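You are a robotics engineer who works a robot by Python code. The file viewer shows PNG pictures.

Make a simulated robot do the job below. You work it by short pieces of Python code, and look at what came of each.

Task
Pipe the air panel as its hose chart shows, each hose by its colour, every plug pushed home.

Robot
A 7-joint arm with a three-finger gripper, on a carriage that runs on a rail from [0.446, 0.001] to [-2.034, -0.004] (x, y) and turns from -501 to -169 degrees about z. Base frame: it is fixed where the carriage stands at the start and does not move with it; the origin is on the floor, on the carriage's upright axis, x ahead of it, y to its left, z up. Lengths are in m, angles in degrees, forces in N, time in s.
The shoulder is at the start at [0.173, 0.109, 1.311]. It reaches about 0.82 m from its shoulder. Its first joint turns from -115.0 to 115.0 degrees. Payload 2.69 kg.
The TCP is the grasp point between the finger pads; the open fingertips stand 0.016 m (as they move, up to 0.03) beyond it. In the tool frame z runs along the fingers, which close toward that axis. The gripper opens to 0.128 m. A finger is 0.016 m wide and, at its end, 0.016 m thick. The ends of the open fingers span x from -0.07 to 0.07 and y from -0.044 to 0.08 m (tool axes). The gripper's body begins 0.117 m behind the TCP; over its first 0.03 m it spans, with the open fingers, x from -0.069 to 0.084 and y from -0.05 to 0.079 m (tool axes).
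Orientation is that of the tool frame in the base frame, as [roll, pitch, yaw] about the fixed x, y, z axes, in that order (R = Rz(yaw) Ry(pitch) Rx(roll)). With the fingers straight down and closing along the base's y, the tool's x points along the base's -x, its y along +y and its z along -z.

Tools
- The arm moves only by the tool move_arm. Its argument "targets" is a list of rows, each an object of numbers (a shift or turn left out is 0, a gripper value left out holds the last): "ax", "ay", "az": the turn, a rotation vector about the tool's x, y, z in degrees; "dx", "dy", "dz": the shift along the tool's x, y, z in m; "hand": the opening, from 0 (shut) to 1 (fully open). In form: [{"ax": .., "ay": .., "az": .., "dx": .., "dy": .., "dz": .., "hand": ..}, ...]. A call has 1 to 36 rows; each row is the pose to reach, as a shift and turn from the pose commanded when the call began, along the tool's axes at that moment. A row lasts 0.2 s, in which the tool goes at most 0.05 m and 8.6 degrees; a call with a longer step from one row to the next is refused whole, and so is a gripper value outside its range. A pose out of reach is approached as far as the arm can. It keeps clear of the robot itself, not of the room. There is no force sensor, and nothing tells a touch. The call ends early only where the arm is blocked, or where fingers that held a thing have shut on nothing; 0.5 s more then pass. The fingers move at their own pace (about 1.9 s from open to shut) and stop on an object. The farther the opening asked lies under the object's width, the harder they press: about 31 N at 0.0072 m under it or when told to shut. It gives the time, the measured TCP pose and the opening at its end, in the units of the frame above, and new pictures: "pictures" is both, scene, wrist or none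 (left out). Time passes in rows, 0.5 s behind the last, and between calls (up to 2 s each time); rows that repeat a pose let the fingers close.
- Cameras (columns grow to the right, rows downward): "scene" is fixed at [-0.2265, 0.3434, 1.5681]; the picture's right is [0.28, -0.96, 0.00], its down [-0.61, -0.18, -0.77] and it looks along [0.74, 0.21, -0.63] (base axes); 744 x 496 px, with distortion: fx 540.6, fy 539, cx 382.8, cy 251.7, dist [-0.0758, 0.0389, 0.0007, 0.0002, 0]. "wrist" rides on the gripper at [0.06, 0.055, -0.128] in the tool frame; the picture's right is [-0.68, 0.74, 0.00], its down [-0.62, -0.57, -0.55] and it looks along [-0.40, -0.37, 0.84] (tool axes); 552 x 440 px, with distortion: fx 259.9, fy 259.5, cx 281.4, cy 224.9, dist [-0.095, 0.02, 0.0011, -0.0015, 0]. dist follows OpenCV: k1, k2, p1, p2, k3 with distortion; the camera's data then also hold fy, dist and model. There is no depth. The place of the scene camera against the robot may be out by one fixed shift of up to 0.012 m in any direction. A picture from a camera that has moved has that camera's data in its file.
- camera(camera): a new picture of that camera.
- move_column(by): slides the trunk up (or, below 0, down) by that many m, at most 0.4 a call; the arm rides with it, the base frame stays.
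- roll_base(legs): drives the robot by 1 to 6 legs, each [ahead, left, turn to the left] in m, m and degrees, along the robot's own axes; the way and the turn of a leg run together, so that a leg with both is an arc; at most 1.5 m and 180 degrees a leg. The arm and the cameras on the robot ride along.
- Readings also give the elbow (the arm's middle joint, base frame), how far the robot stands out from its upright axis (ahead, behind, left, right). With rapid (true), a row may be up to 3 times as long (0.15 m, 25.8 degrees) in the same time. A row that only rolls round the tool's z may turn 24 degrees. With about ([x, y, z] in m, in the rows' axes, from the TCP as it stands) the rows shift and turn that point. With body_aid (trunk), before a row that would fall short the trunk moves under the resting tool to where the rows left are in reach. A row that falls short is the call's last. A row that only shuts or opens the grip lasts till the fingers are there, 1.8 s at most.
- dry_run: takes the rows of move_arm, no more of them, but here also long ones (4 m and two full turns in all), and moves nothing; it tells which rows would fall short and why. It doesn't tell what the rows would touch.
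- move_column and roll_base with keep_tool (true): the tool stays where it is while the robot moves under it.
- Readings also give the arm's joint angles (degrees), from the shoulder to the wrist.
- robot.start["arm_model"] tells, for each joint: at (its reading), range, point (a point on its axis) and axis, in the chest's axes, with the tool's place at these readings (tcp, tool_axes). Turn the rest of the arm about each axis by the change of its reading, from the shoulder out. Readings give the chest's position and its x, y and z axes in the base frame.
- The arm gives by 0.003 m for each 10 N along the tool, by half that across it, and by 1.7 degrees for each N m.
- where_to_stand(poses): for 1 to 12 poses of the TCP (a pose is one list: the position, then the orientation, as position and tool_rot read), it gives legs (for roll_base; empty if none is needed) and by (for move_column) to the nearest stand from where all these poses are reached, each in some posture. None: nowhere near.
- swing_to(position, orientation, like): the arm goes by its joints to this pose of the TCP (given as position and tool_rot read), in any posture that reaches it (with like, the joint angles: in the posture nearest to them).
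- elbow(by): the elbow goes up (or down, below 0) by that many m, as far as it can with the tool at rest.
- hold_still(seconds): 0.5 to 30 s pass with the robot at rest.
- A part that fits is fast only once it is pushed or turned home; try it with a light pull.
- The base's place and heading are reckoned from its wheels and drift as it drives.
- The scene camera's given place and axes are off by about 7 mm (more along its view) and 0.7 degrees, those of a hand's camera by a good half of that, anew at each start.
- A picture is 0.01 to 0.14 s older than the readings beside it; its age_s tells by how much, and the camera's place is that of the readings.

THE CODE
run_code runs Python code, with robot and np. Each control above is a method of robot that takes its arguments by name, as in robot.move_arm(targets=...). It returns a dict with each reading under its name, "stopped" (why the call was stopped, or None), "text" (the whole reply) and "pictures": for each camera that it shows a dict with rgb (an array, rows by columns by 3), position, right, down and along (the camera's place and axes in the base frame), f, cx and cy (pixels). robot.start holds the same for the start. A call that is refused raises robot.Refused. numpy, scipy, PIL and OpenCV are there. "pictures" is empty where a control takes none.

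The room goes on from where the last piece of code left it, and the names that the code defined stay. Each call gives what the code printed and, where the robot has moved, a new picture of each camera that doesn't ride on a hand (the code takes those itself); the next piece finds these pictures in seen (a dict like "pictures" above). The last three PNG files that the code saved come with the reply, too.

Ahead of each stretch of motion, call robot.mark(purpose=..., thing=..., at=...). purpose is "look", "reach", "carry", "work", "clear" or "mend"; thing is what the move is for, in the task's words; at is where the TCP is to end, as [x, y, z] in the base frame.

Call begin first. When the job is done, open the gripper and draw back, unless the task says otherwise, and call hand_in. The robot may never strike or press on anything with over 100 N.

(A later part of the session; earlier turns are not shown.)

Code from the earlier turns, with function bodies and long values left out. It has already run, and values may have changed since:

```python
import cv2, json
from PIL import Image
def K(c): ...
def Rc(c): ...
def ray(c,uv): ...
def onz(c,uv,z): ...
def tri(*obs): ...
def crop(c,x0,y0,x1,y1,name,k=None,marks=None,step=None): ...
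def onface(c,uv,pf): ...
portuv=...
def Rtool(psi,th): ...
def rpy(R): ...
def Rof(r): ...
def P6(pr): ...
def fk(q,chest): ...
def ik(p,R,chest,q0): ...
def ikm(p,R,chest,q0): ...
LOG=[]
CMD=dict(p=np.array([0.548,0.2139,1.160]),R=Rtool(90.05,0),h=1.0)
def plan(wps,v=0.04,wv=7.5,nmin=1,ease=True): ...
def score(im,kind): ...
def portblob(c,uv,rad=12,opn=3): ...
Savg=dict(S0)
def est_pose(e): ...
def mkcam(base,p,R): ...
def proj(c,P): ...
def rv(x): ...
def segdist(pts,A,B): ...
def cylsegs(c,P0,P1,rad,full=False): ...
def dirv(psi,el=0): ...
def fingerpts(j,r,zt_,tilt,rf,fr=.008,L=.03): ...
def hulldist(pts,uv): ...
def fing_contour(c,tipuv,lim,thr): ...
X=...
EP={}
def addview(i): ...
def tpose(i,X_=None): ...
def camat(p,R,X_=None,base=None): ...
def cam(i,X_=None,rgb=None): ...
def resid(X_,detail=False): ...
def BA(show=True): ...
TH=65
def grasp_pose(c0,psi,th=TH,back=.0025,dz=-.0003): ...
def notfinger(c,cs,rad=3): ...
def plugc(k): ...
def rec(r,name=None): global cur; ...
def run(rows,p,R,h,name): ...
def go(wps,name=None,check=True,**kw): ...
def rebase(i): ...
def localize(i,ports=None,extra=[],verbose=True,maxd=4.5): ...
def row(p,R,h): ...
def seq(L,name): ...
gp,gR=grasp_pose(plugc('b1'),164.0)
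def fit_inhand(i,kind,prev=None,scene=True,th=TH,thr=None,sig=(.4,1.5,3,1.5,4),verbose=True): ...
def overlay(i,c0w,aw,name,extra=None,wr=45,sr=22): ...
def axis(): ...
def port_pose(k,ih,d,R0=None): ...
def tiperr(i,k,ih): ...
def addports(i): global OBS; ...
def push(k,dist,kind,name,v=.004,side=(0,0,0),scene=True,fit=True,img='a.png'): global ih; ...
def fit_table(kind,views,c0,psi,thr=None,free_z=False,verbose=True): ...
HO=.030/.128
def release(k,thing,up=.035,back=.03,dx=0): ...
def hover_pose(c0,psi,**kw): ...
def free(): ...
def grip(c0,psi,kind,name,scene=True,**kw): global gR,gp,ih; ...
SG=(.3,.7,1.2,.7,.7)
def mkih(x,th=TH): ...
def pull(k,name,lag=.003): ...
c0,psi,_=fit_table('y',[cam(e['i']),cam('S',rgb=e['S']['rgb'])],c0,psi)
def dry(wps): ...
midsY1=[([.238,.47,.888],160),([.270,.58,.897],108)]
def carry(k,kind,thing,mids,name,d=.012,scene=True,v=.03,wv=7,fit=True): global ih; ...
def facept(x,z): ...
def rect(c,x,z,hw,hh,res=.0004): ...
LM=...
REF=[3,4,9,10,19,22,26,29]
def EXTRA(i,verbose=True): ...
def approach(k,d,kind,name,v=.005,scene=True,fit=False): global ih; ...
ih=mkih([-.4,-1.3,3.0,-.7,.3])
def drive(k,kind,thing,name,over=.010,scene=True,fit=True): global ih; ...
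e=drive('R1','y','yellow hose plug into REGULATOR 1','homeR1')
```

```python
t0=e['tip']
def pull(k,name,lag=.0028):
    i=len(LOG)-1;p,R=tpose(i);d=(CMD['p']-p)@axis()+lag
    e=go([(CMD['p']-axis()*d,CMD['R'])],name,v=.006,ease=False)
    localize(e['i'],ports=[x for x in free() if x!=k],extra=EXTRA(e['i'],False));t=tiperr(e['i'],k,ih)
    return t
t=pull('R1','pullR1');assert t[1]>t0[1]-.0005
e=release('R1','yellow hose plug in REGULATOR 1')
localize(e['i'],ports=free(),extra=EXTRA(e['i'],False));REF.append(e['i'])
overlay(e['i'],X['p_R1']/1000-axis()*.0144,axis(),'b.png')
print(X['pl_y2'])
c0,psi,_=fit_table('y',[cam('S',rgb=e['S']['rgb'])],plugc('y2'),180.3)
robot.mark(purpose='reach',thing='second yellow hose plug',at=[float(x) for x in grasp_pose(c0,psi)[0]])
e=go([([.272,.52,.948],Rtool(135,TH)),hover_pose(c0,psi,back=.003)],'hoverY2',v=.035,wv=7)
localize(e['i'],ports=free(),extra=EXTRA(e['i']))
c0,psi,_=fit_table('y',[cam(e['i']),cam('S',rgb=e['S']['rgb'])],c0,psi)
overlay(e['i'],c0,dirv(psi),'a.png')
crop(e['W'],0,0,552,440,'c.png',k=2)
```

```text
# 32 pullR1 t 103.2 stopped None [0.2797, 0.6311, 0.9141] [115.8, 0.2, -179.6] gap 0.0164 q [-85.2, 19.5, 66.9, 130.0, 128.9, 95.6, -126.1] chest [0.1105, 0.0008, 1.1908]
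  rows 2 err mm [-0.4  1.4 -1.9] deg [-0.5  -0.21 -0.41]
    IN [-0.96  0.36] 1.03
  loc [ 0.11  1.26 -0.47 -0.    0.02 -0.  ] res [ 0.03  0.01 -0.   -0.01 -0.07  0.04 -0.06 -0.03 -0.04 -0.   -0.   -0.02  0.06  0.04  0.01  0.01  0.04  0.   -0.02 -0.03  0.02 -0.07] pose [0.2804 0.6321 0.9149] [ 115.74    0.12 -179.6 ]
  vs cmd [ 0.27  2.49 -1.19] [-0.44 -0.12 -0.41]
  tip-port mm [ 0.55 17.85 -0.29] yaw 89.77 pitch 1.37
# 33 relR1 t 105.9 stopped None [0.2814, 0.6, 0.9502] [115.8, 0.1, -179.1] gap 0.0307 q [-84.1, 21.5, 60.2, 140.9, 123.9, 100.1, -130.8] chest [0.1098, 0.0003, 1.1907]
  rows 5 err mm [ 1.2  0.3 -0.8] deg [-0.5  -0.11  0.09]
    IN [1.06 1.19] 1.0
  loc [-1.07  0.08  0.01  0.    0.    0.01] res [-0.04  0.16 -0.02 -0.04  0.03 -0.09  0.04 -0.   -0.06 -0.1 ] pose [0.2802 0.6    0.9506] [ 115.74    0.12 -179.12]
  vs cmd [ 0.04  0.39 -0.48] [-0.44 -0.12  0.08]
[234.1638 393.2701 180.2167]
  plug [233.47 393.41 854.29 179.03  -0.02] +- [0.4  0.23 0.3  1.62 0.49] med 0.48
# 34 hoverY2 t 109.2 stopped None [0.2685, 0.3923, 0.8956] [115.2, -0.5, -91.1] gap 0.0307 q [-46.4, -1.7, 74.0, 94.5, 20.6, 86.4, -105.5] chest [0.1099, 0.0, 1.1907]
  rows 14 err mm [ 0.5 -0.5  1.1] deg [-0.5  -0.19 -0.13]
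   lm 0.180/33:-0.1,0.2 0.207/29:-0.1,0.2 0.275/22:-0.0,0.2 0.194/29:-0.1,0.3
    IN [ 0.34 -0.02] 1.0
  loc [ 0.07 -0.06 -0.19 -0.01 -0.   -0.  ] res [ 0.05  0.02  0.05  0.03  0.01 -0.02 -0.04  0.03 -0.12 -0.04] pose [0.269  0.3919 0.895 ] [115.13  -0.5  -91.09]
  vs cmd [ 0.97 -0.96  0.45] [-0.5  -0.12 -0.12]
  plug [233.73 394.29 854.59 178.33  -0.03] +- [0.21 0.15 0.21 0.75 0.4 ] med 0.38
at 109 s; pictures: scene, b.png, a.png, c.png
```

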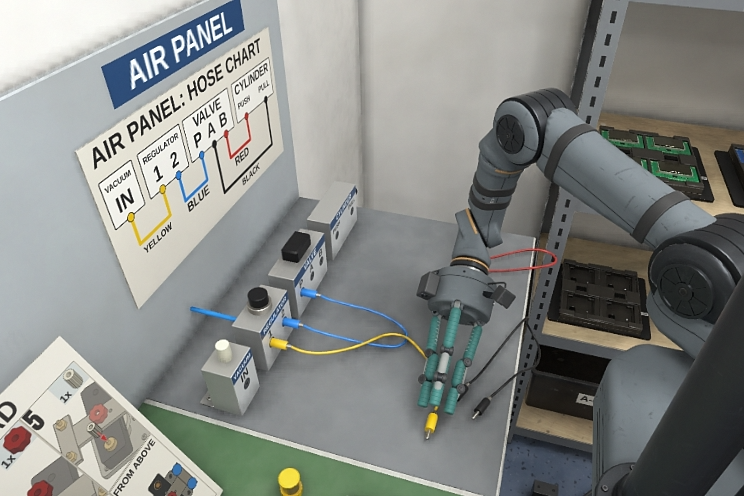

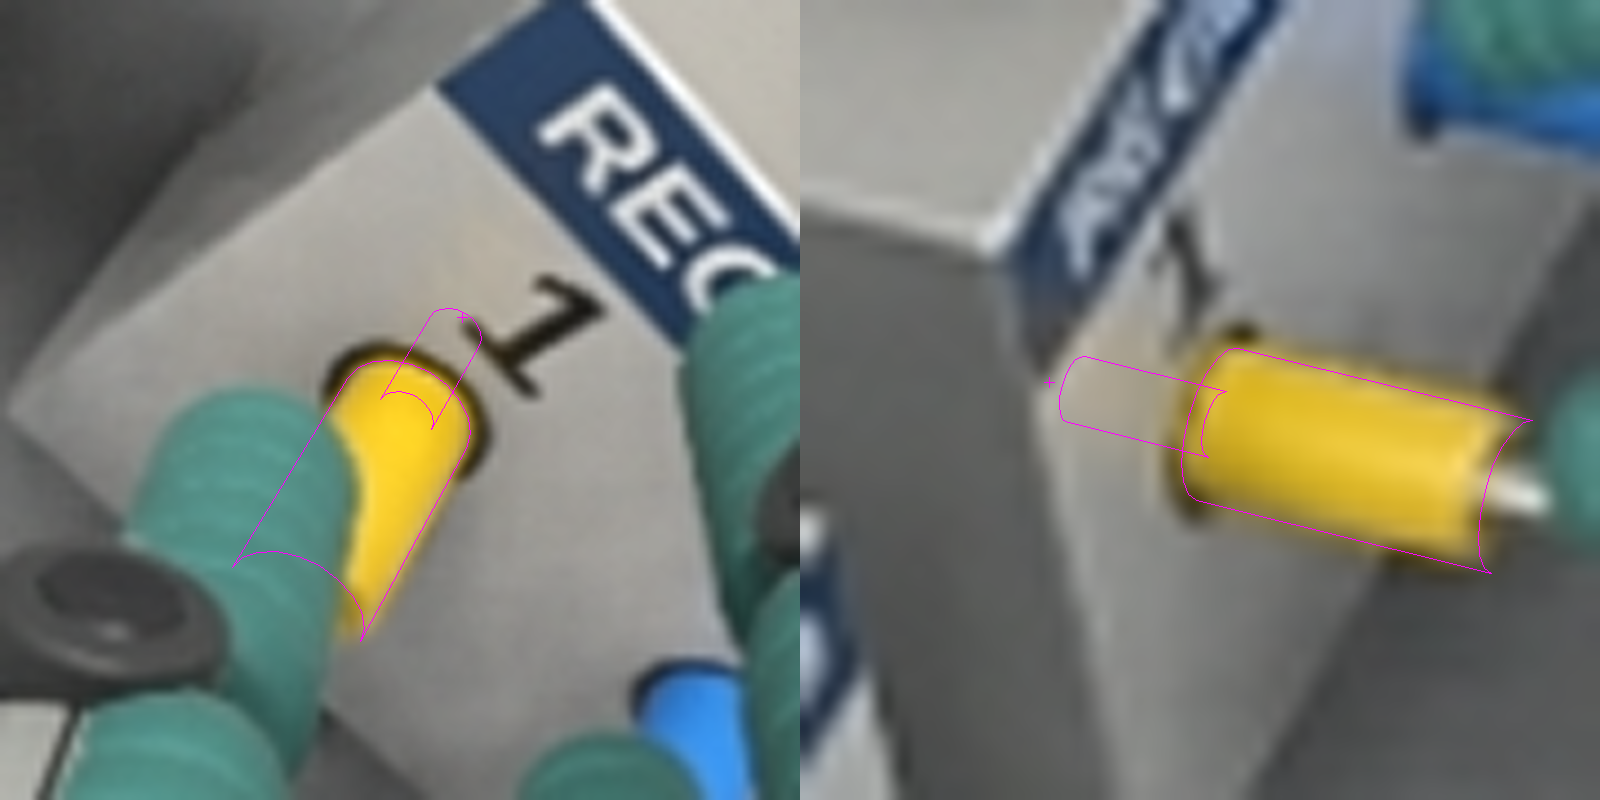

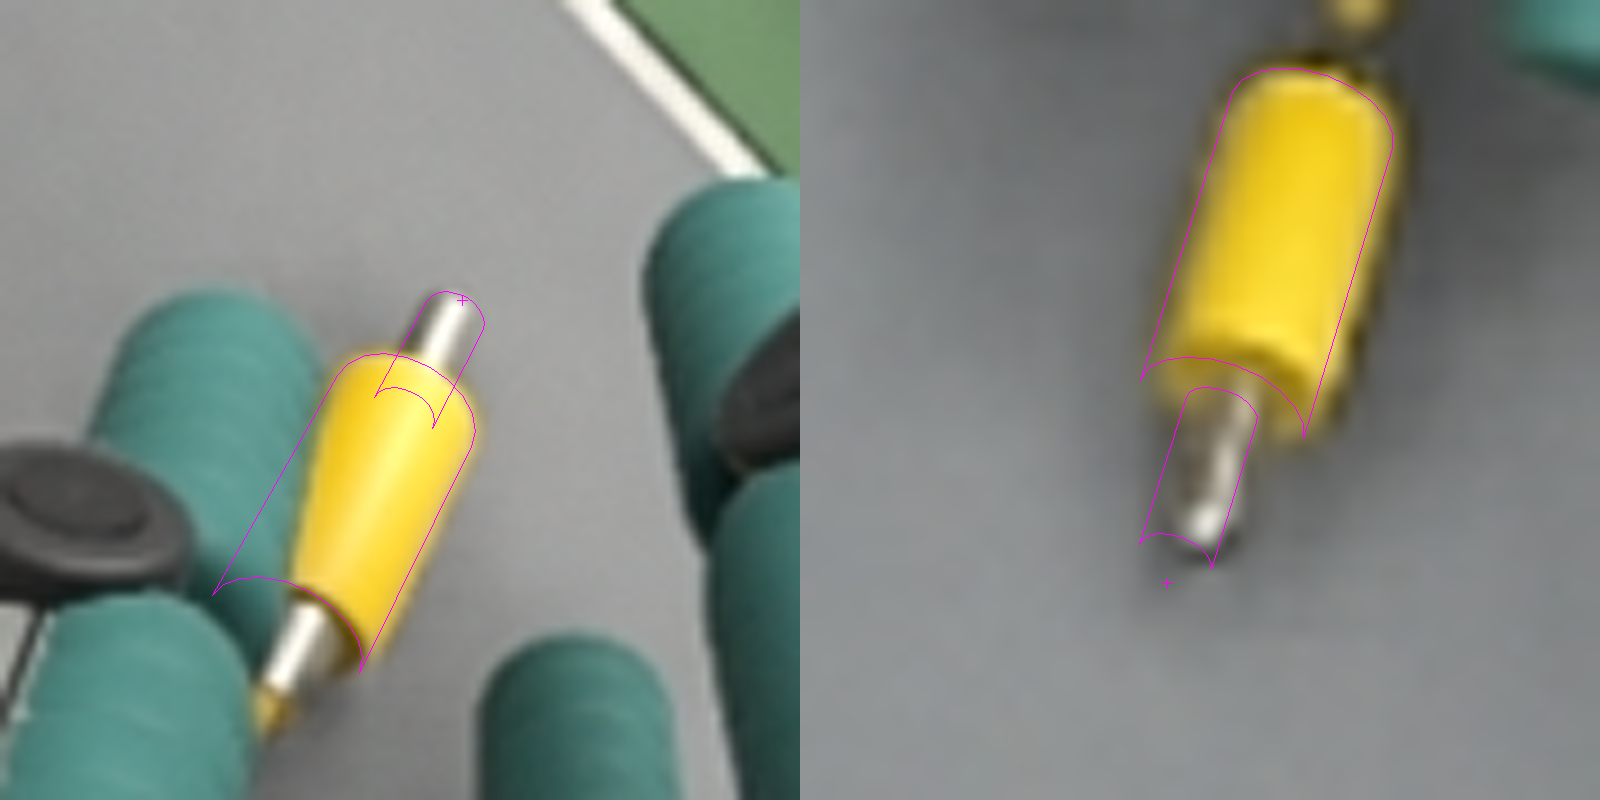

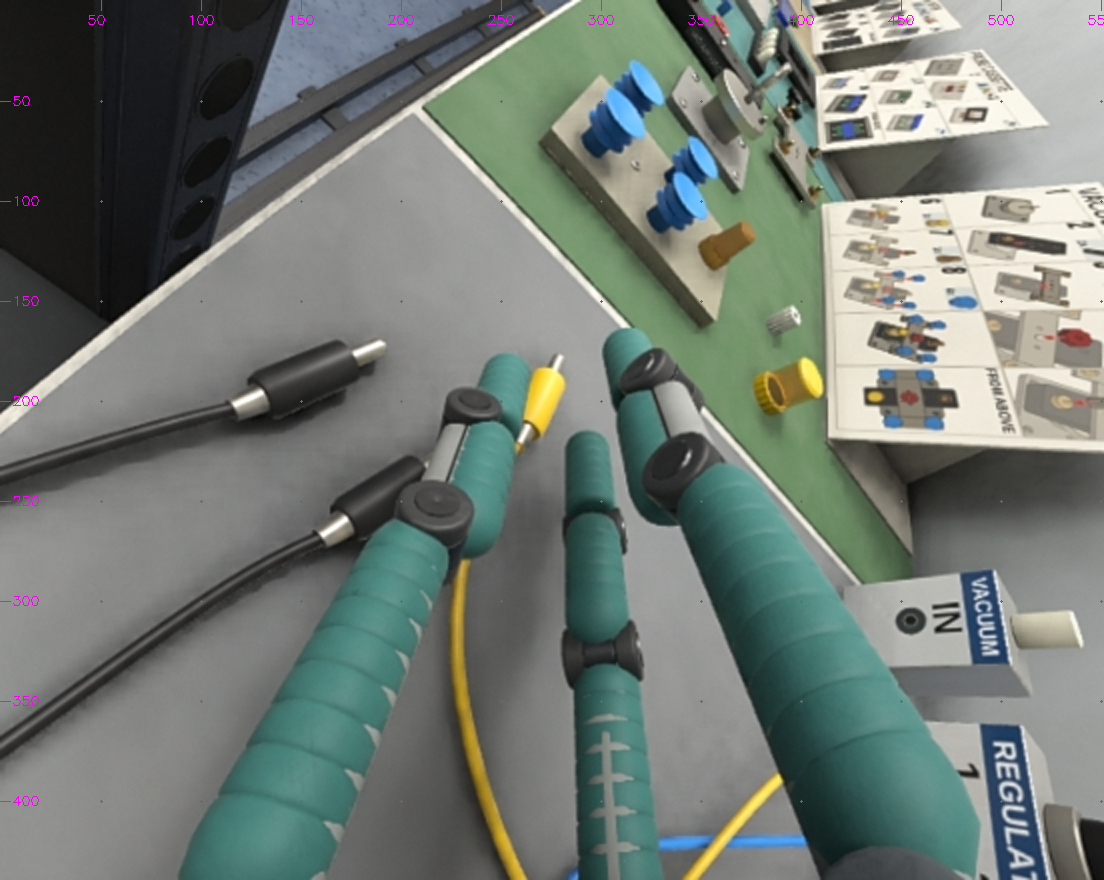

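```python
def grip(c0,psi,kind,name,scene=True,prev=(0,-1,2.8,0,0),thr=None,**kw):
    global ih,gp,gR
    rebase(len(LOG)-1)
    gp,gR=grasp_pose(c0,psi,dz=.0001,**kw);a=dirv(psi)
    e=seq([(gp-a*.004+[0,0,.013],gR,HO),(gp-a*.001+[0,0,.0065],gR,.027/.128),(gp+[0,0,.0025],gR,.0235/.128),(gp,gR,.020/.128),(gp,gR,0)],name)
    p,R=localize(e['i'],ports=free(),extra=EXTRA(e['i'],False))
    ih=fit_inhand(e['i'],kind,prev=np.array(prev,float),sig=SG,scene=scene,thr=thr)
    overlay(e['i'],p+R@ih[1],R@ih[2],'b.png',wr=35)
    assert .0145<e['gap']<.019
    return e
e=grip(c0,178,'y','gripY2',back=.0042,th=62,prev=(0,-.8,4.2,0,3))
e=carry('IN','y','yellow hose plug to VACUUM IN',[([.226,.45,.890],160),([.197,.58,.898],108)],'preIN')
```

```text
# 35 gripY2 t 115.3 stopped None [0.2607, 0.3924, 0.8767] [118.2, 0.2, -91.8] gap 0.0161 q [-47.9, -1.2, 74.0, 97.5, 25.4, 79.5, -105.6] chest [0.1099, 0.0, 1.1907]
  rows 5 err mm [ 0.4 -1.   0.2] deg [ 0.19 -0.21  0.2 ]
    IN [-0.41  0.1 ] 1.0
  loc [-0.31  0.33  0.31  0.01  0.    0.  ] res [ 0.04  0.13  0.07  0.04  0.03 -0.12 -0.02  0.06 -0.03 -0.13 -0.01  0.05] pose [0.2603 0.3937 0.8771] [118.2    0.16 -91.8 ]
  vs cmd [-0.02  0.31  0.67] [ 0.15 -0.21  0.2 ]
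  in hand (left,up,ahead,yaw,pitch) [ 0.03 -0.96  5.21  1.1   2.44 -0.39 -0.17] +- [0.19 0.34 0.38 0.69 0.59 0.25 0.27] med 0.29 world c [0.2328 0.3946 0.854 ] dir [-0.9998  0.0123 -0.0133]
# 36 preIN t 119.3 stopped None [0.1923, 0.6008, 0.9185] [117.1, 0.1, 179.0] gap 0.0163 q [-98.9, 21.3, 67.5, 140.5, 134.6, 110.1, -130.9] chest [0.1097, 0.0008, 1.192]
  rows 14 err mm [-1.4  0.5  1.7] deg [ 0.34 -0.08 -0.01]
   lm 0.180/33:0.1,0.6 0.207/29:0.1,0.6 0.275/22:-0.1,0.7 0.305/22:-0.2,0.8 0.335/10:-0.3,0.8 0.194/29:0.1,0.6 0.280/22:-0.1,0.7 0.328/10:-0.3,0.7 0.404/10:-0.6,0.8 0.449/10:-0.8,0.8 0.495/10:-0.9,0.9
  loc [-0.23 -0.28 -0.45 -0.01  0.01 -0.03] res [ 0.04 -0.03 -0.01 -0.02 -0.09 -0.02 -0.09  0.02 -0.11  0.02  0.05 -0.03  0.02  0.    0.03  0.01  0.05  0.06  0.03  0.05  0.    0.03] pose [0.192  0.6003 0.9182] [117.11   0.11 178.98]
  vs cmd [-1.72  0.09  1.43] [ 0.33 -0.09 -0.03]
  in hand (left,up,ahead,yaw,pitch) [-0.12 -0.68  5.01  1.34  2.48  0.01  0.33] +- [0.22 0.41 0.44 0.57 0.5  0.17 0.21] med 0.52 world c [0.1926 0.6281 0.8959] dir [-0.0055  1.      0.0064]
  tip-port mm [ -1.62 -11.99   2.08] yaw 90.32 pitch 0.37
at 120 s; pictures: scene, b.png, a.png, c.png
```

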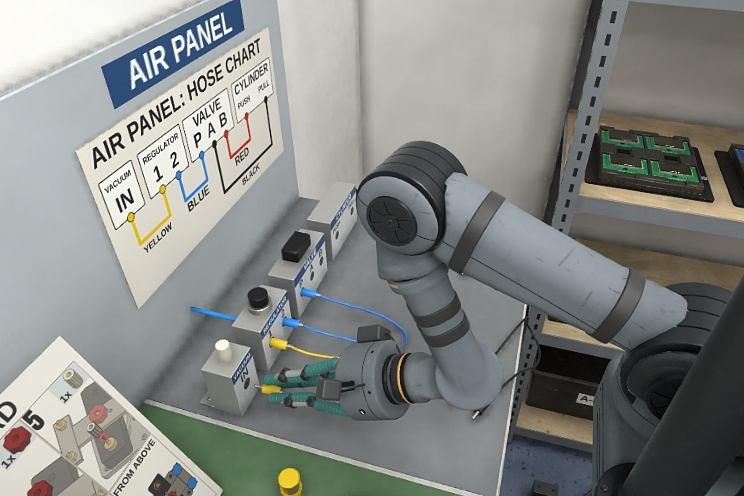

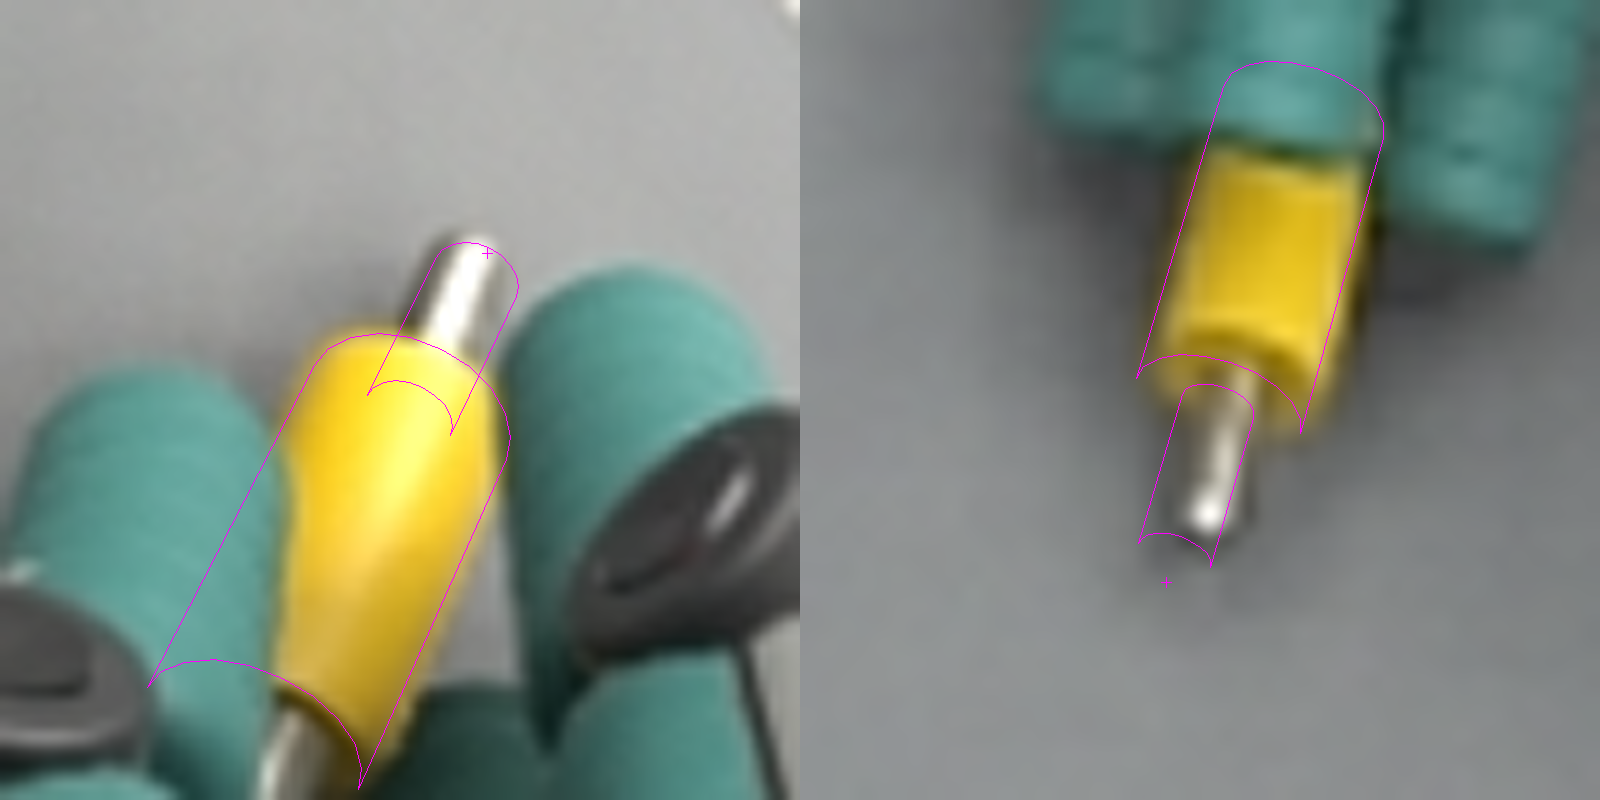

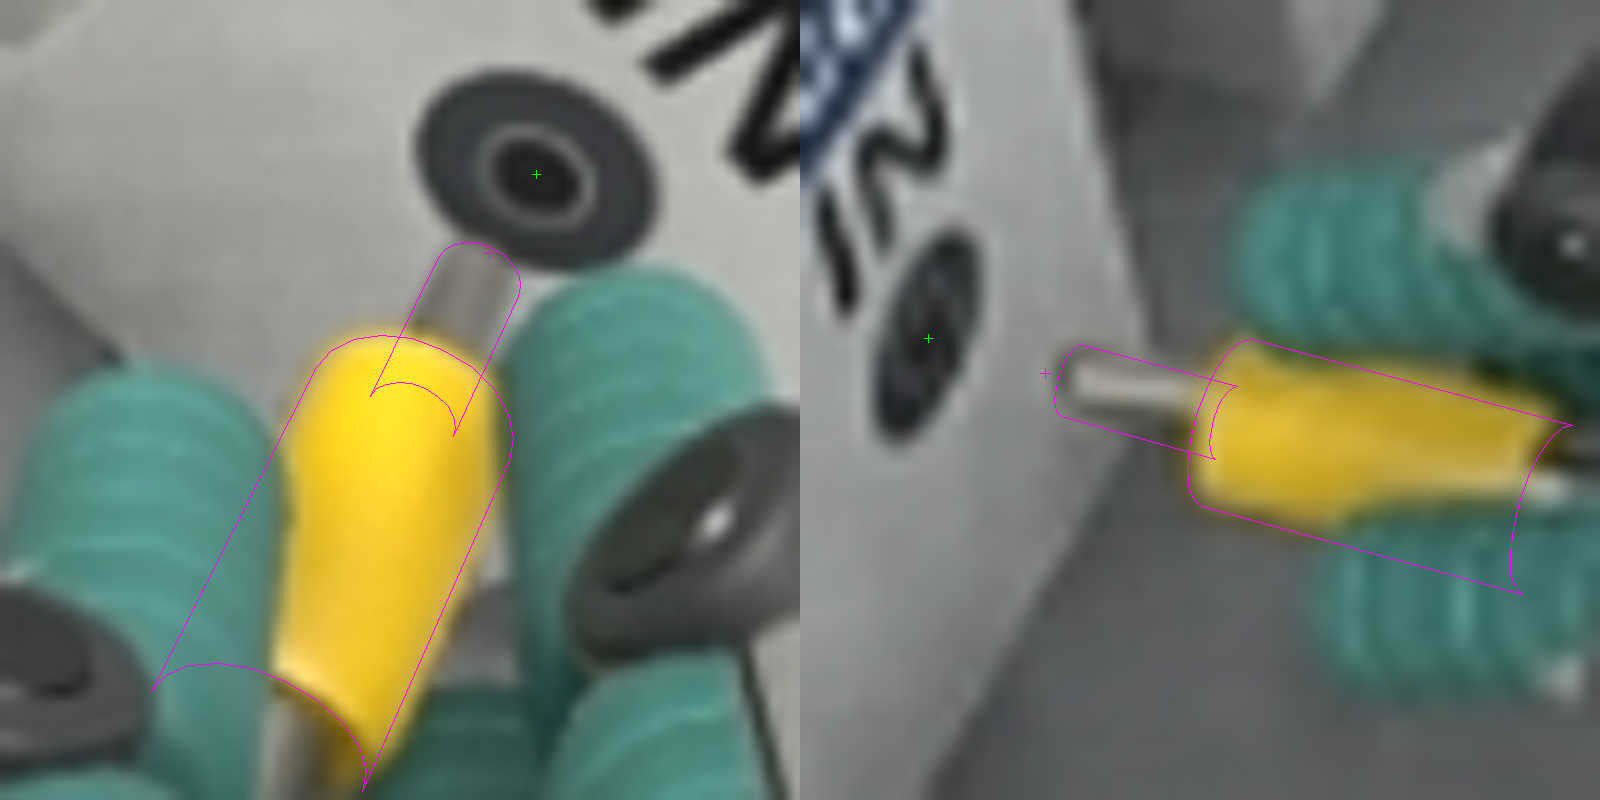

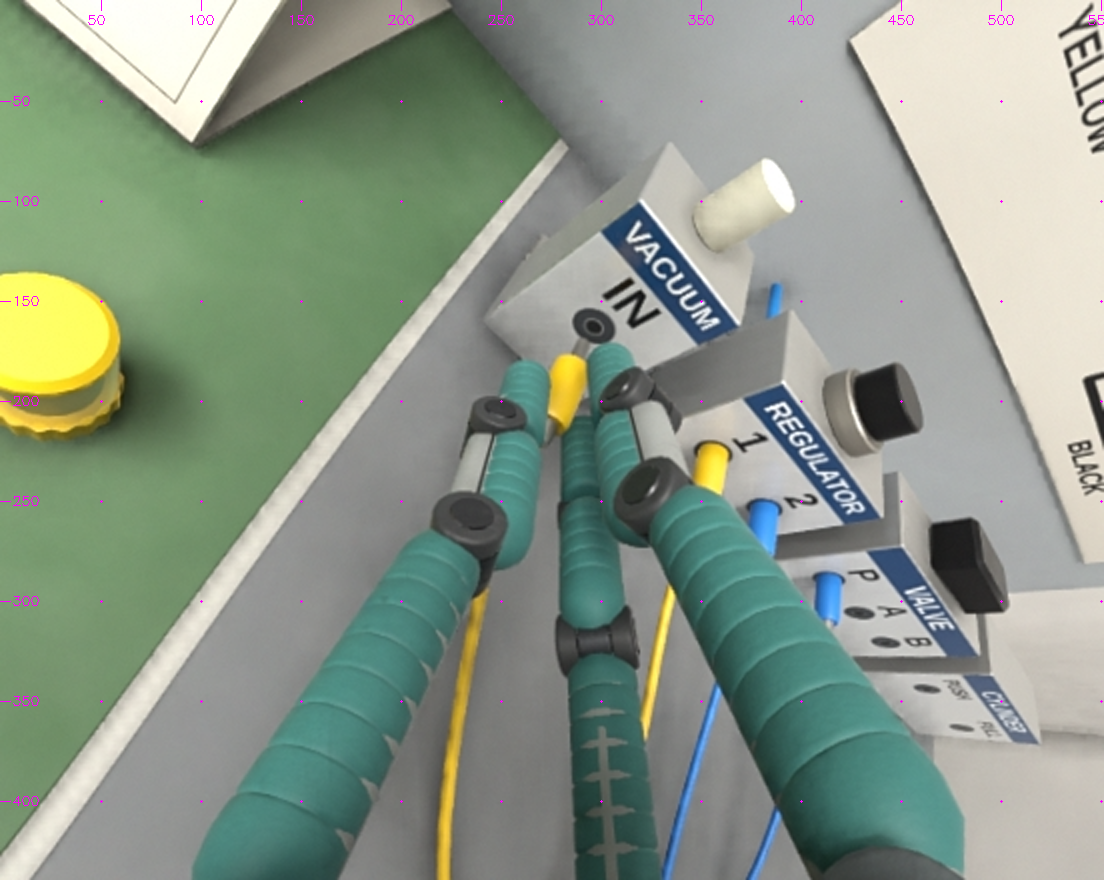

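```python
REF.append(36)
ih=mkih([0,-.8,5.1,1.9,2.5])
e=approach('IN',.001,'y','mouthIN')
t=tiperr(e['i'],'IN',ih);assert np.hypot(t[0],t[2])<.0018
e=drive('IN','y','yellow hose plug into VACUUM IN','homeIN')
```

```text
# 37 mouthIN t 123.1 stopped None [0.1947, 0.6124, 0.9163] [117.8, -0.2, 178.1] gap 0.0163 q [-99.0, 20.4, 66.4, 137.9, 138.7, 104.2, -126.4] chest [0.1096, 0.0009, 1.192]
  rows 3 err mm [ 1.5  1.  -0.3] deg [-0.29  0.25 -0.11]
   lm 0.180/36:0.5,1.0 0.207/29:0.5,0.9 0.275/22:0.6,1.0 0.305/22:0.6,1.1 0.194/29:0.5,0.9 0.280/22:0.6,0.9 0.328/10:0.7,0.9 0.404/10:0.6,0.9 0.449/10:0.8,0.9
  loc [-0.43  0.12 -1.02 -0.01  0.01  0.  ] res [ 0.01  0.04  0.01 -0.02 -0.05  0.02 -0.14  0.06  0.02 -0.03 -0.03 -0.06  0.02 -0.03  0.04  0.02  0.02 -0.01] pose [0.1939 0.6122 0.916 ] [117.77  -0.24 178.1 ]
  vs cmd [ 0.71  0.75 -0.65] [-0.26  0.29 -0.11]
  tip-port mm [ 0.71 -0.35 -0.91] yaw 89.99 pitch -0.26
  tip-port mm [ 0.71 -0.35 -0.91] yaw 89.99 pitch -0.26
  tip-port mm [ 0.71 -0.35 -0.91] yaw 89.99 pitch -0.26
# 38 homeIN t 125.5 stopped None [0.1951, 0.6305, 0.9163] [118.5, 0.2, 178.4] gap 0.0163 q [-98.8, 19.0, 64.8, 133.3, 144.0, 94.9, -121.4] chest [0.1094, -0.0022, 1.191]
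  rows 8 err mm [ 1.9 -9.1 -0.3] deg [-1.   -0.13  0.19]
  loc [-1.25  0.52 -0.8  -0.01  0.04 -0.01] res [ 0.07 -0.02  0.03 -0.08 -0.04 -0.03 -0.21 -0.01  0.01 -0.01 -0.01  0.03 -0.03  0.08] pose [0.1932 0.6308 0.9159] [118.48   0.16 178.42]
  vs cmd [-0.02 -8.8  -0.74] [-0.98 -0.09  0.21]
  in hand (left,up,ahead,yaw,pitch) [-0.24 -0.46  4.57  0.83  3.42 -0.    0.37] +- [0.27 0.47 0.52 0.92 0.75 0.17 0.22] med 0.4 world c [0.1942 0.6575 0.8932] dir [ 0.0132  0.9999 -0.0011]
  tip-port mm [ 0.55 17.49 -0.86] yaw 89.24 pitch -0.06
at 126 s; pictures: scene, b.png, a.png
```

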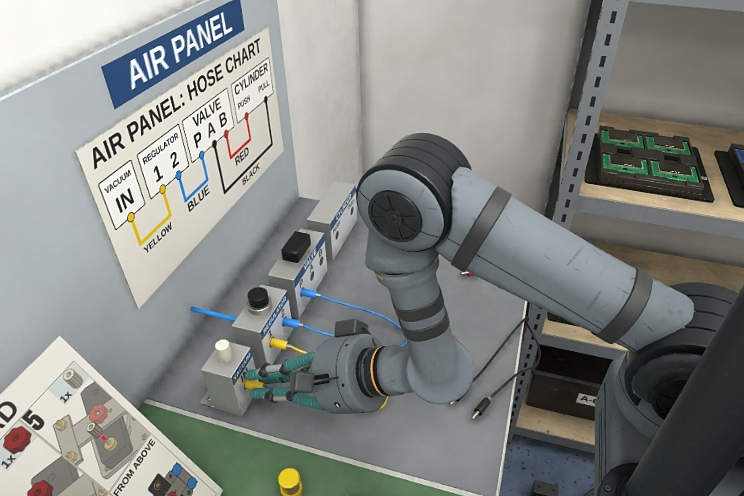

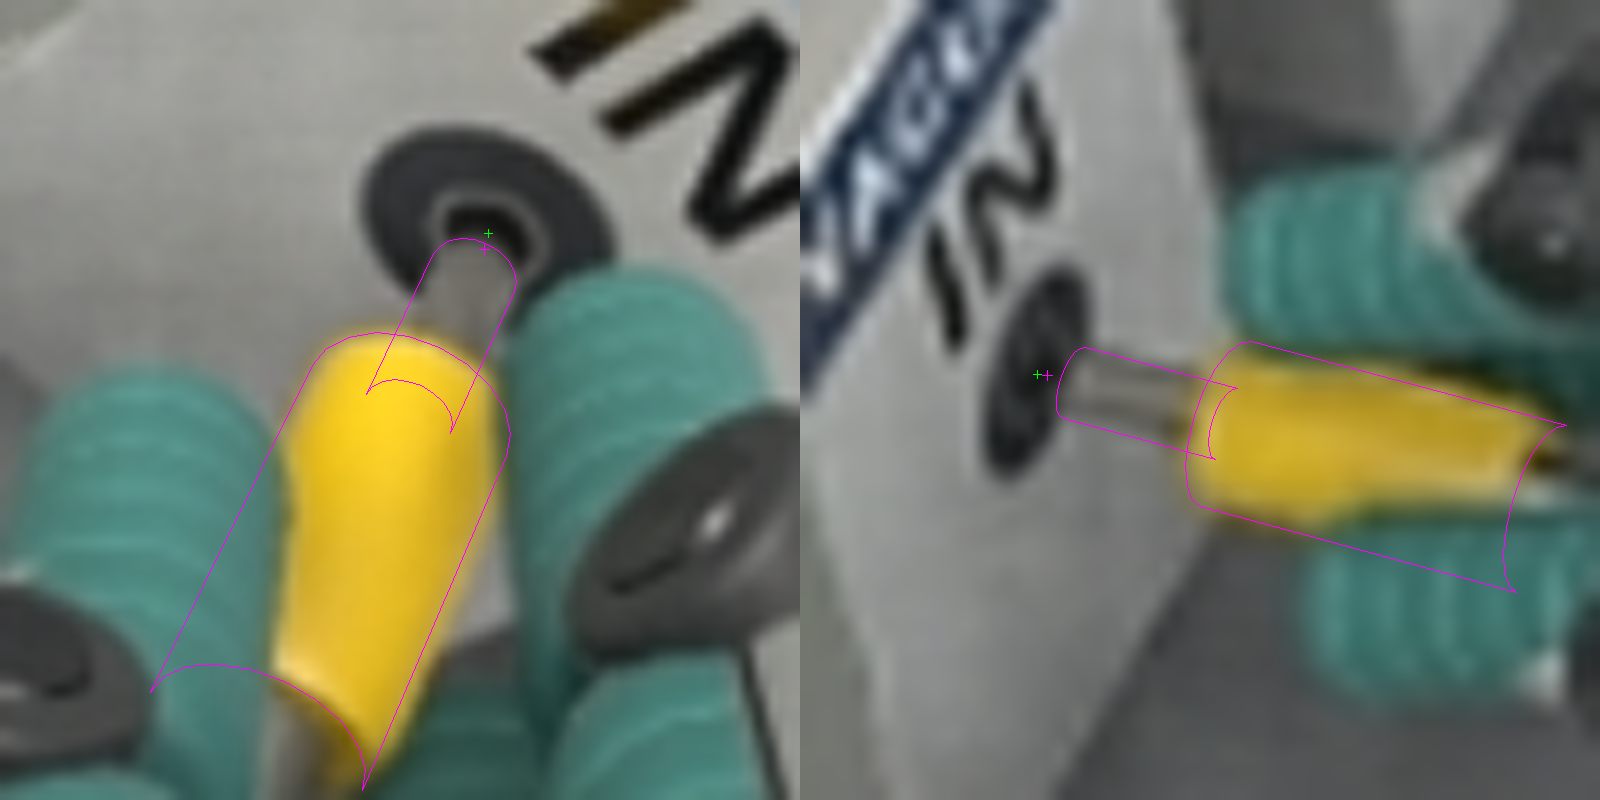

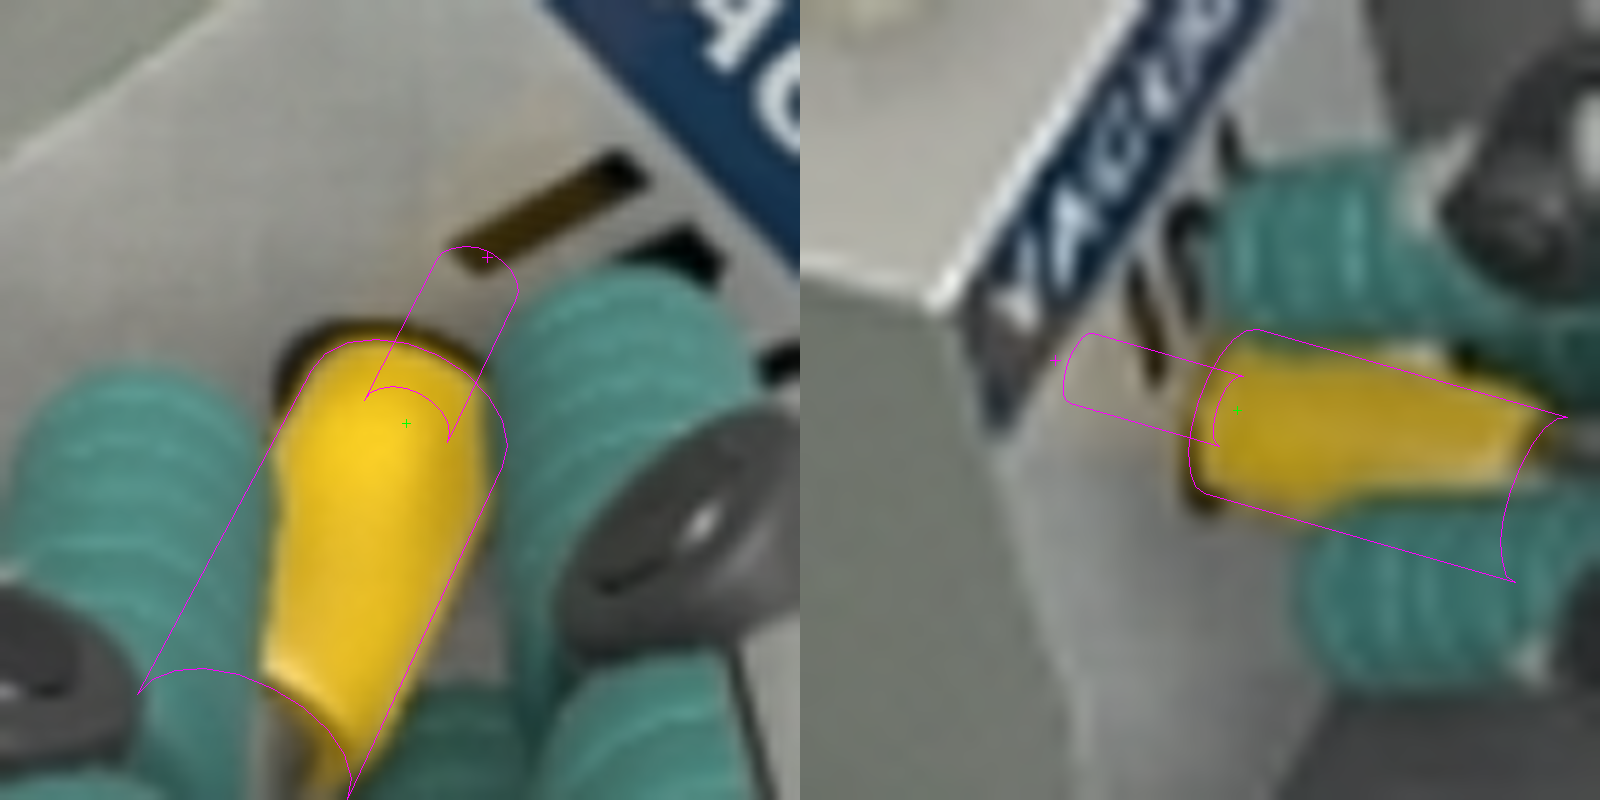

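```python
t0=e['tip']
t=pull('IN','pullIN');assert t[1]>t0[1]-.0006
e=release('IN','yellow hose plug in VACUUM IN',back=.02,up=.04,dx=.008)
localize(e['i'],ports=free(),extra=EXTRA(e['i'],False))
overlay(e['i'],X['p_IN']/1000-axis()*.0144,axis(),'b.png')
for k in X:
    if k.startswith('p_sh') or k=='p_corner': print(k,X[k].round(1))
cS=cam('S');xs=X['p_shjunc'][0]/1000
for uv in [(558.3,195),(579,194),(577,112),(598,112)]:
    o,d=ray(cS,uv);print(o+d*(xs-o[0])/d[0])
def skel(i,name):
    a,b,pts=fk(LOG[i]['q'],LOG[i]['chest']);im=cv2.resize(LOG[i]['S']['rgb'],None,fx=3,fy=3,interpolation=cv2.INTER_CUBIC)
    P=np.r_[pts[2:],[a]];uv=(proj(cS,P)+.5)*3
    for j in range(len(P)):
        rr=540*.04/((P[j]-cS['position'])@cS['along'])*3
        cv2.circle(im,tuple(int(v) for v in uv[j]),int(rr),(255,0,255),1)
        if j: cv2.line(im,tuple(int(v) for v in uv[j-1]),tuple(int(v) for v in uv[j]),(255,0,255),1)
    return im[200:1200,900:1800]
Image.fromarray(np.hstack([skel(10,''),skel(9,'')])).save('a.png')
```

```text
# 39 pullIN t 128.9 stopped None [0.1951, 0.6302, 0.9159] [117.6, 0.2, 178.5] gap 0.0163 q [-98.7, 19.2, 65.6, 134.3, 141.9, 98.7, -123.4] chest [0.1094, 0.0005, 1.1895]
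  rows 2 err mm [ 1.9  2.2 -0.7] deg [-0.1  -0.16  0.29]
  loc [-1.48  0.73 -0.53 -0.01  0.04 -0.01] res [ 0.05 -0.04  0.05 -0.09 -0.04 -0.03 -0.18  0.01  0.03  0.01  0.01  0.03 -0.08  0.03] pose [0.1933 0.6306 0.9155] [117.54   0.14 178.53]
  vs cmd [ 0.1   2.6  -1.17] [-0.05 -0.1   0.32]
  tip-port mm [ 0.59 17.66 -0.35] yaw 89.36 pitch 0.87
# 40 relIN t 131.2 stopped None [0.2017, 0.6091, 0.9574] [117.6, 0.2, 178.5] gap 0.0303 q [-97.5, 20.2, 56.9, 143.9, 139.5, 99.6, -124.7] chest [0.1092, -0.0011, 1.1906]
  rows 5 err mm [0.5 1.1 0.8] deg [-0.1  -0.16  0.29]
  loc [-1.09 -0.09 -0.44 -0.    0.    0.01] res [-0.08  0.01 -0.02 -0.05] pose [0.201  0.6088 0.9577] [117.59   0.15 178.54]
  vs cmd [-0.22  0.82  1.12] [-0.1  -0.11  0.34]
p_shh1 [969.4 122.1 971.1]
p_shd1 [832.7  39.  944.6]
p_shd2 [804.7  -4.2 946. ]
p_corner [755.8 281.9 845.1]
p_shh2 [966.3  20.5 973.7]
p_shc2 [884.7  21.3 973.2]
p_shc4 [1009.1   20.2  971.7]
p_shm1 [850.6 201.1 945.2]
p_shc1 [883.6 123.  973.6]
p_shjunc [792.4 212.7 947.2]
p_shc3 [1010.5  122.7  970.6]
p_shm2 [850.1 -59.9 946.2]
[0.7924 0.2523 0.9368]
[0.7924 0.2119 0.9473]
[0.7924 0.2536 1.1249]
[0.7924 0.2163 1.1304]
at 131 s; pictures: scene, b.png, a.png
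```

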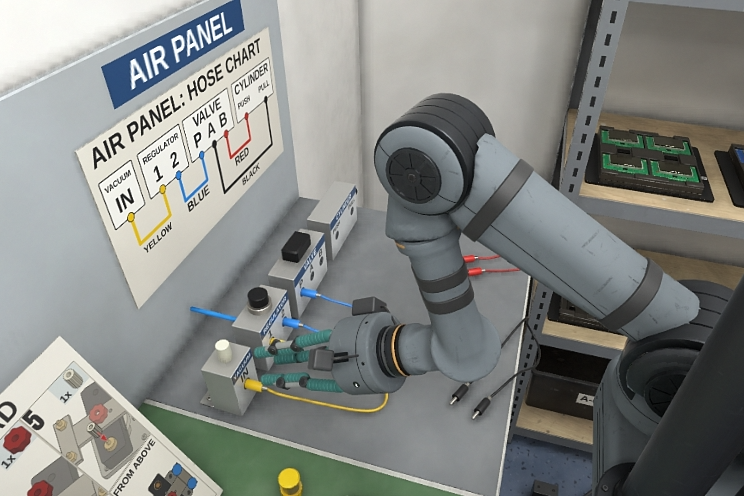

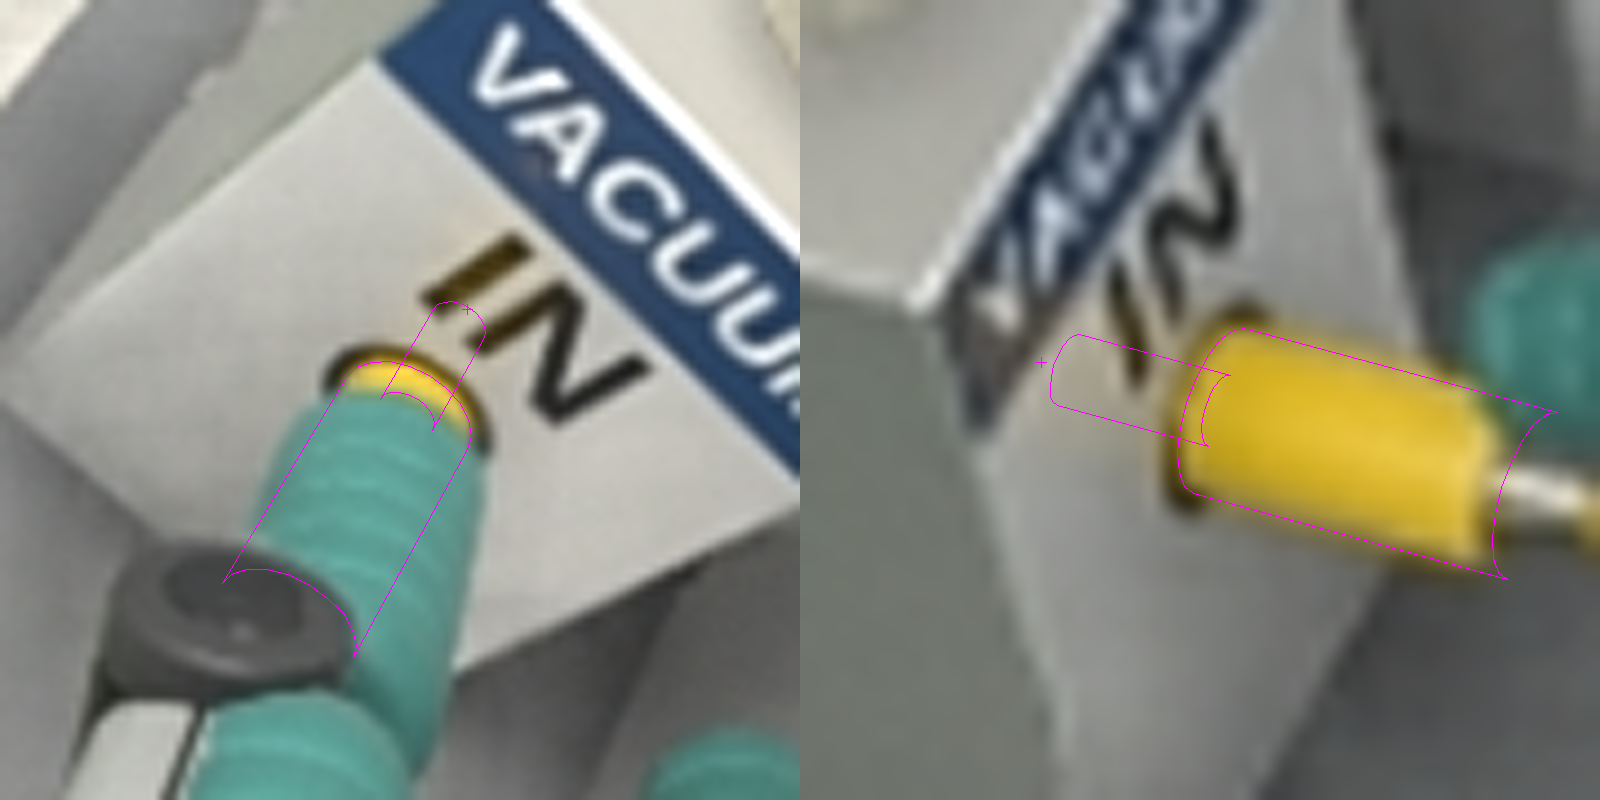

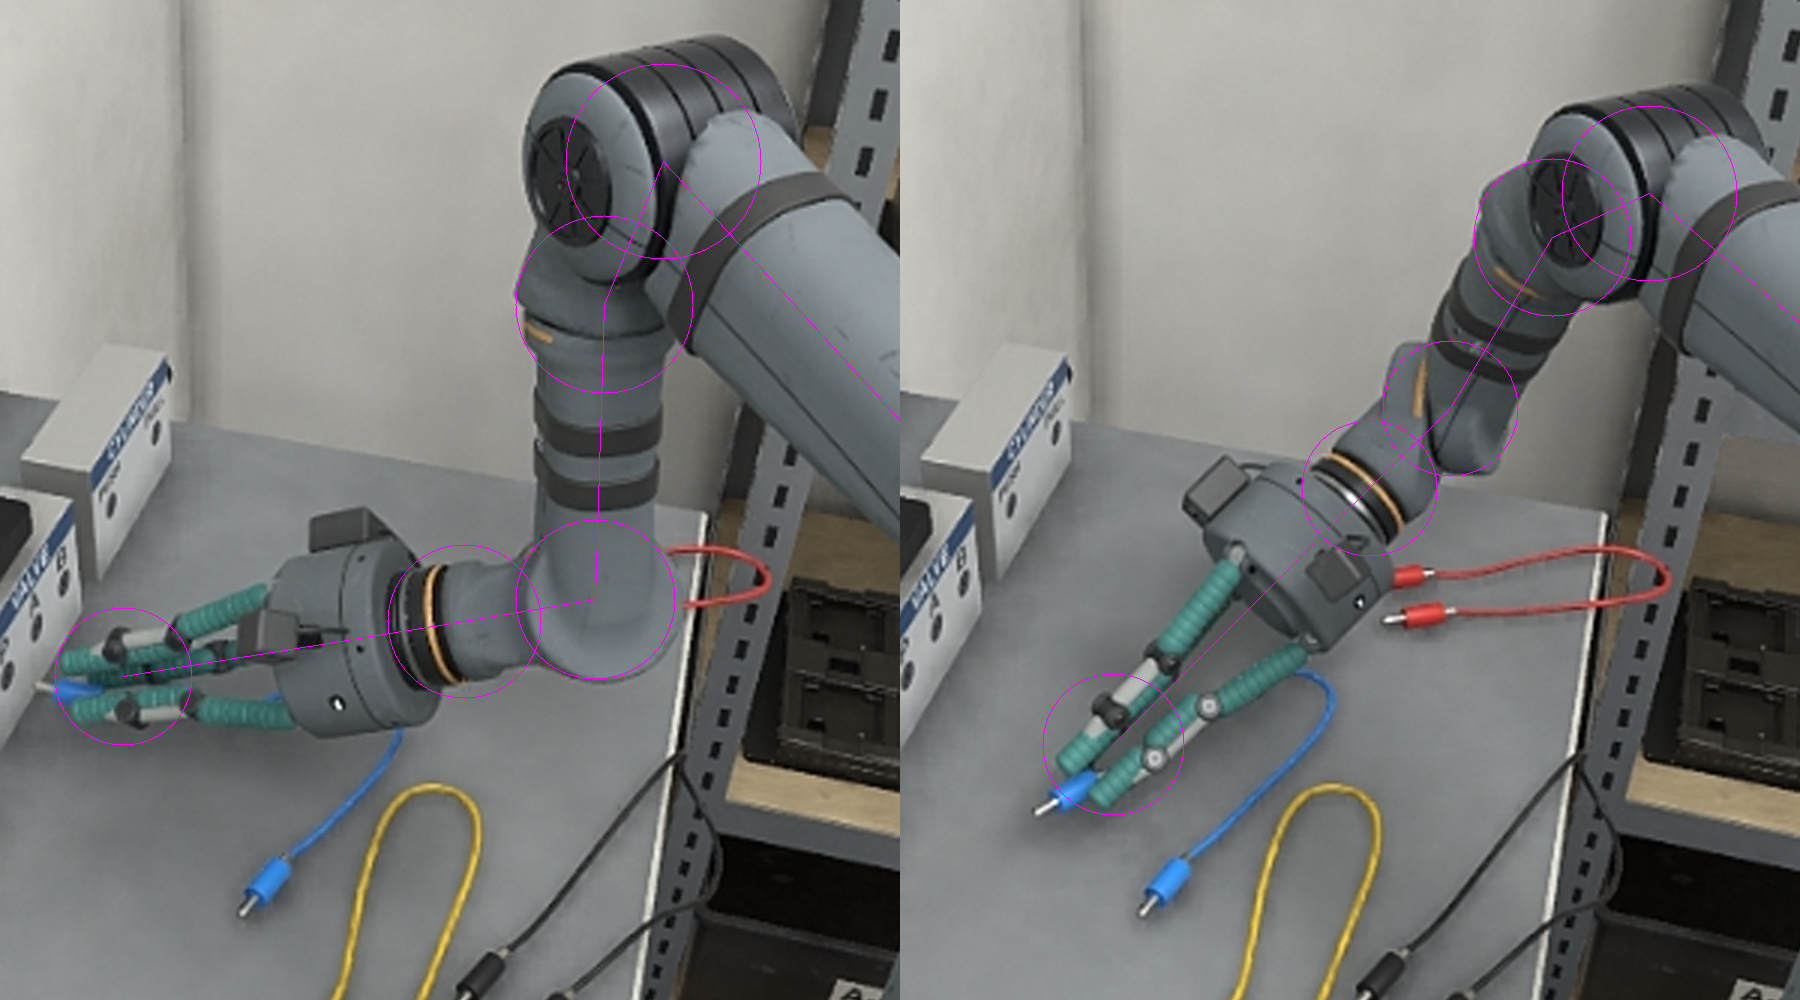

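```python
def boxd(p,lo_,hi_): return np.linalg.norm(np.maximum(0,np.maximum(np.array(lo_)-p,p-np.array(hi_))))
SPH=[((0,0,-.28),.048),((0,0,-.245),.033),((0,0,-.21),.033),((0,0,-.175),.051),((0,0,-.15),.051),((-.052,.045,-.135),.024)]
def clear_(p,R):
    return min(min(boxd(p+R@np.array(c),[.787,.21,0],[.83,.255,2]),boxd(p+R@np.array(c),[.785,-.7,.9],[1.2,.255,.948]))-r for c,r in SPH)
def path_clear(wps,**kw):
    rows,_,_,_=plan(wps,**kw)
    return min(clear_(CMD['p']+CMD['R']@np.array([r['dx'],r['dy'],r['dz']]),CMD['R']@rv([r['ax'],r['ay'],r['az']])) for r in rows)
for k in ('r1','r2'):
    print(k,X['pl_'+k])
    for th in (65,60): print(th,[(ps,round(clear_(*grasp_pose(plugc(k),ps,th=th,back=.004))*1000)) for ps in (122,119,116,113,110)])
c0,psi=plugc('r2'),121.5
wps=[([.40,.555,.975],Rtool(112,TH)),hover_pose(c0,psi,back=.003)]
cl=path_clear(wps,v=.04,wv=7);print(cl);assert cl>.012
robot.mark(purpose='reach',thing='red hose plug',at=[float(x) for x in grasp_pose(c0,psi)[0]])
e=go(wps,'hoverR2',v=.04,wv=7)
localize(e['i'],ports=free(),extra=EXTRA(e['i']))
crop(e['W'],0,0,552,440,'c.png',k=2)
c0,psi,_=fit_table('r',[cam(e['i']),cam('S',rgb=Savg['rgb'])],c0,psi)
overlay(e['i'],c0,dirv(psi),'a.png')
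```

```text
r1 [628.6092 410.4217 121.3719]
65 [(122, -9), (119, 1), (116, 8), (113, 17), (110, 27)]
60 [(122, -16), (119, -4), (116, 10), (113, 23), (110, 36)]
r2 [593.7502 390.506  122.0229]
65 [(122, 14), (119, 23), (116, 33), (113, 45), (110, 57)]
60 [(122, 21), (119, 35), (116, 49), (113, 62), (110, 73)]
0.02422414428593571
# 41 hoverR2 t 134.3 stopped None [0.6142, 0.3626, 0.8953] [114.8, 0.1, -148.6] gap 0.0303 q [-20.8, 9.1, 82.4, 66.7, 32.8, 93.6, -88.5] chest [0.1094, -0.0011, 1.1906]
  rows 13 err mm [2.4 1.5 0.7] deg [ 0.22  0.02 -0.1 ]
   lm 
    A [ 0.33 -0.3 ] 0.97
    B [ 0.35 -0.34] 0.98
    PUSH [ 0.35 -0.36] 0.98
    PULL [ 0.39 -0.25] 0.99
  loc [ 0.13 -0.12 -0.45 -0.02 -0.   -0.01] res [-0.01 -0.03 -0.02  0.02 -0.01  0.08 -0.03  0.  ] pose [0.6145 0.3625 0.8945] [ 114.79    0.09 -148.59]
  vs cmd [ 2.76  1.43 -0.03] [ 0.23  0.04 -0.09]
  plug [593.16 390.94 854.7  120.29  -0.05] +- [0.15 0.43 0.38 0.96 0.48] med 0.18
at 134 s; pictures: scene, c.png, a.png
```

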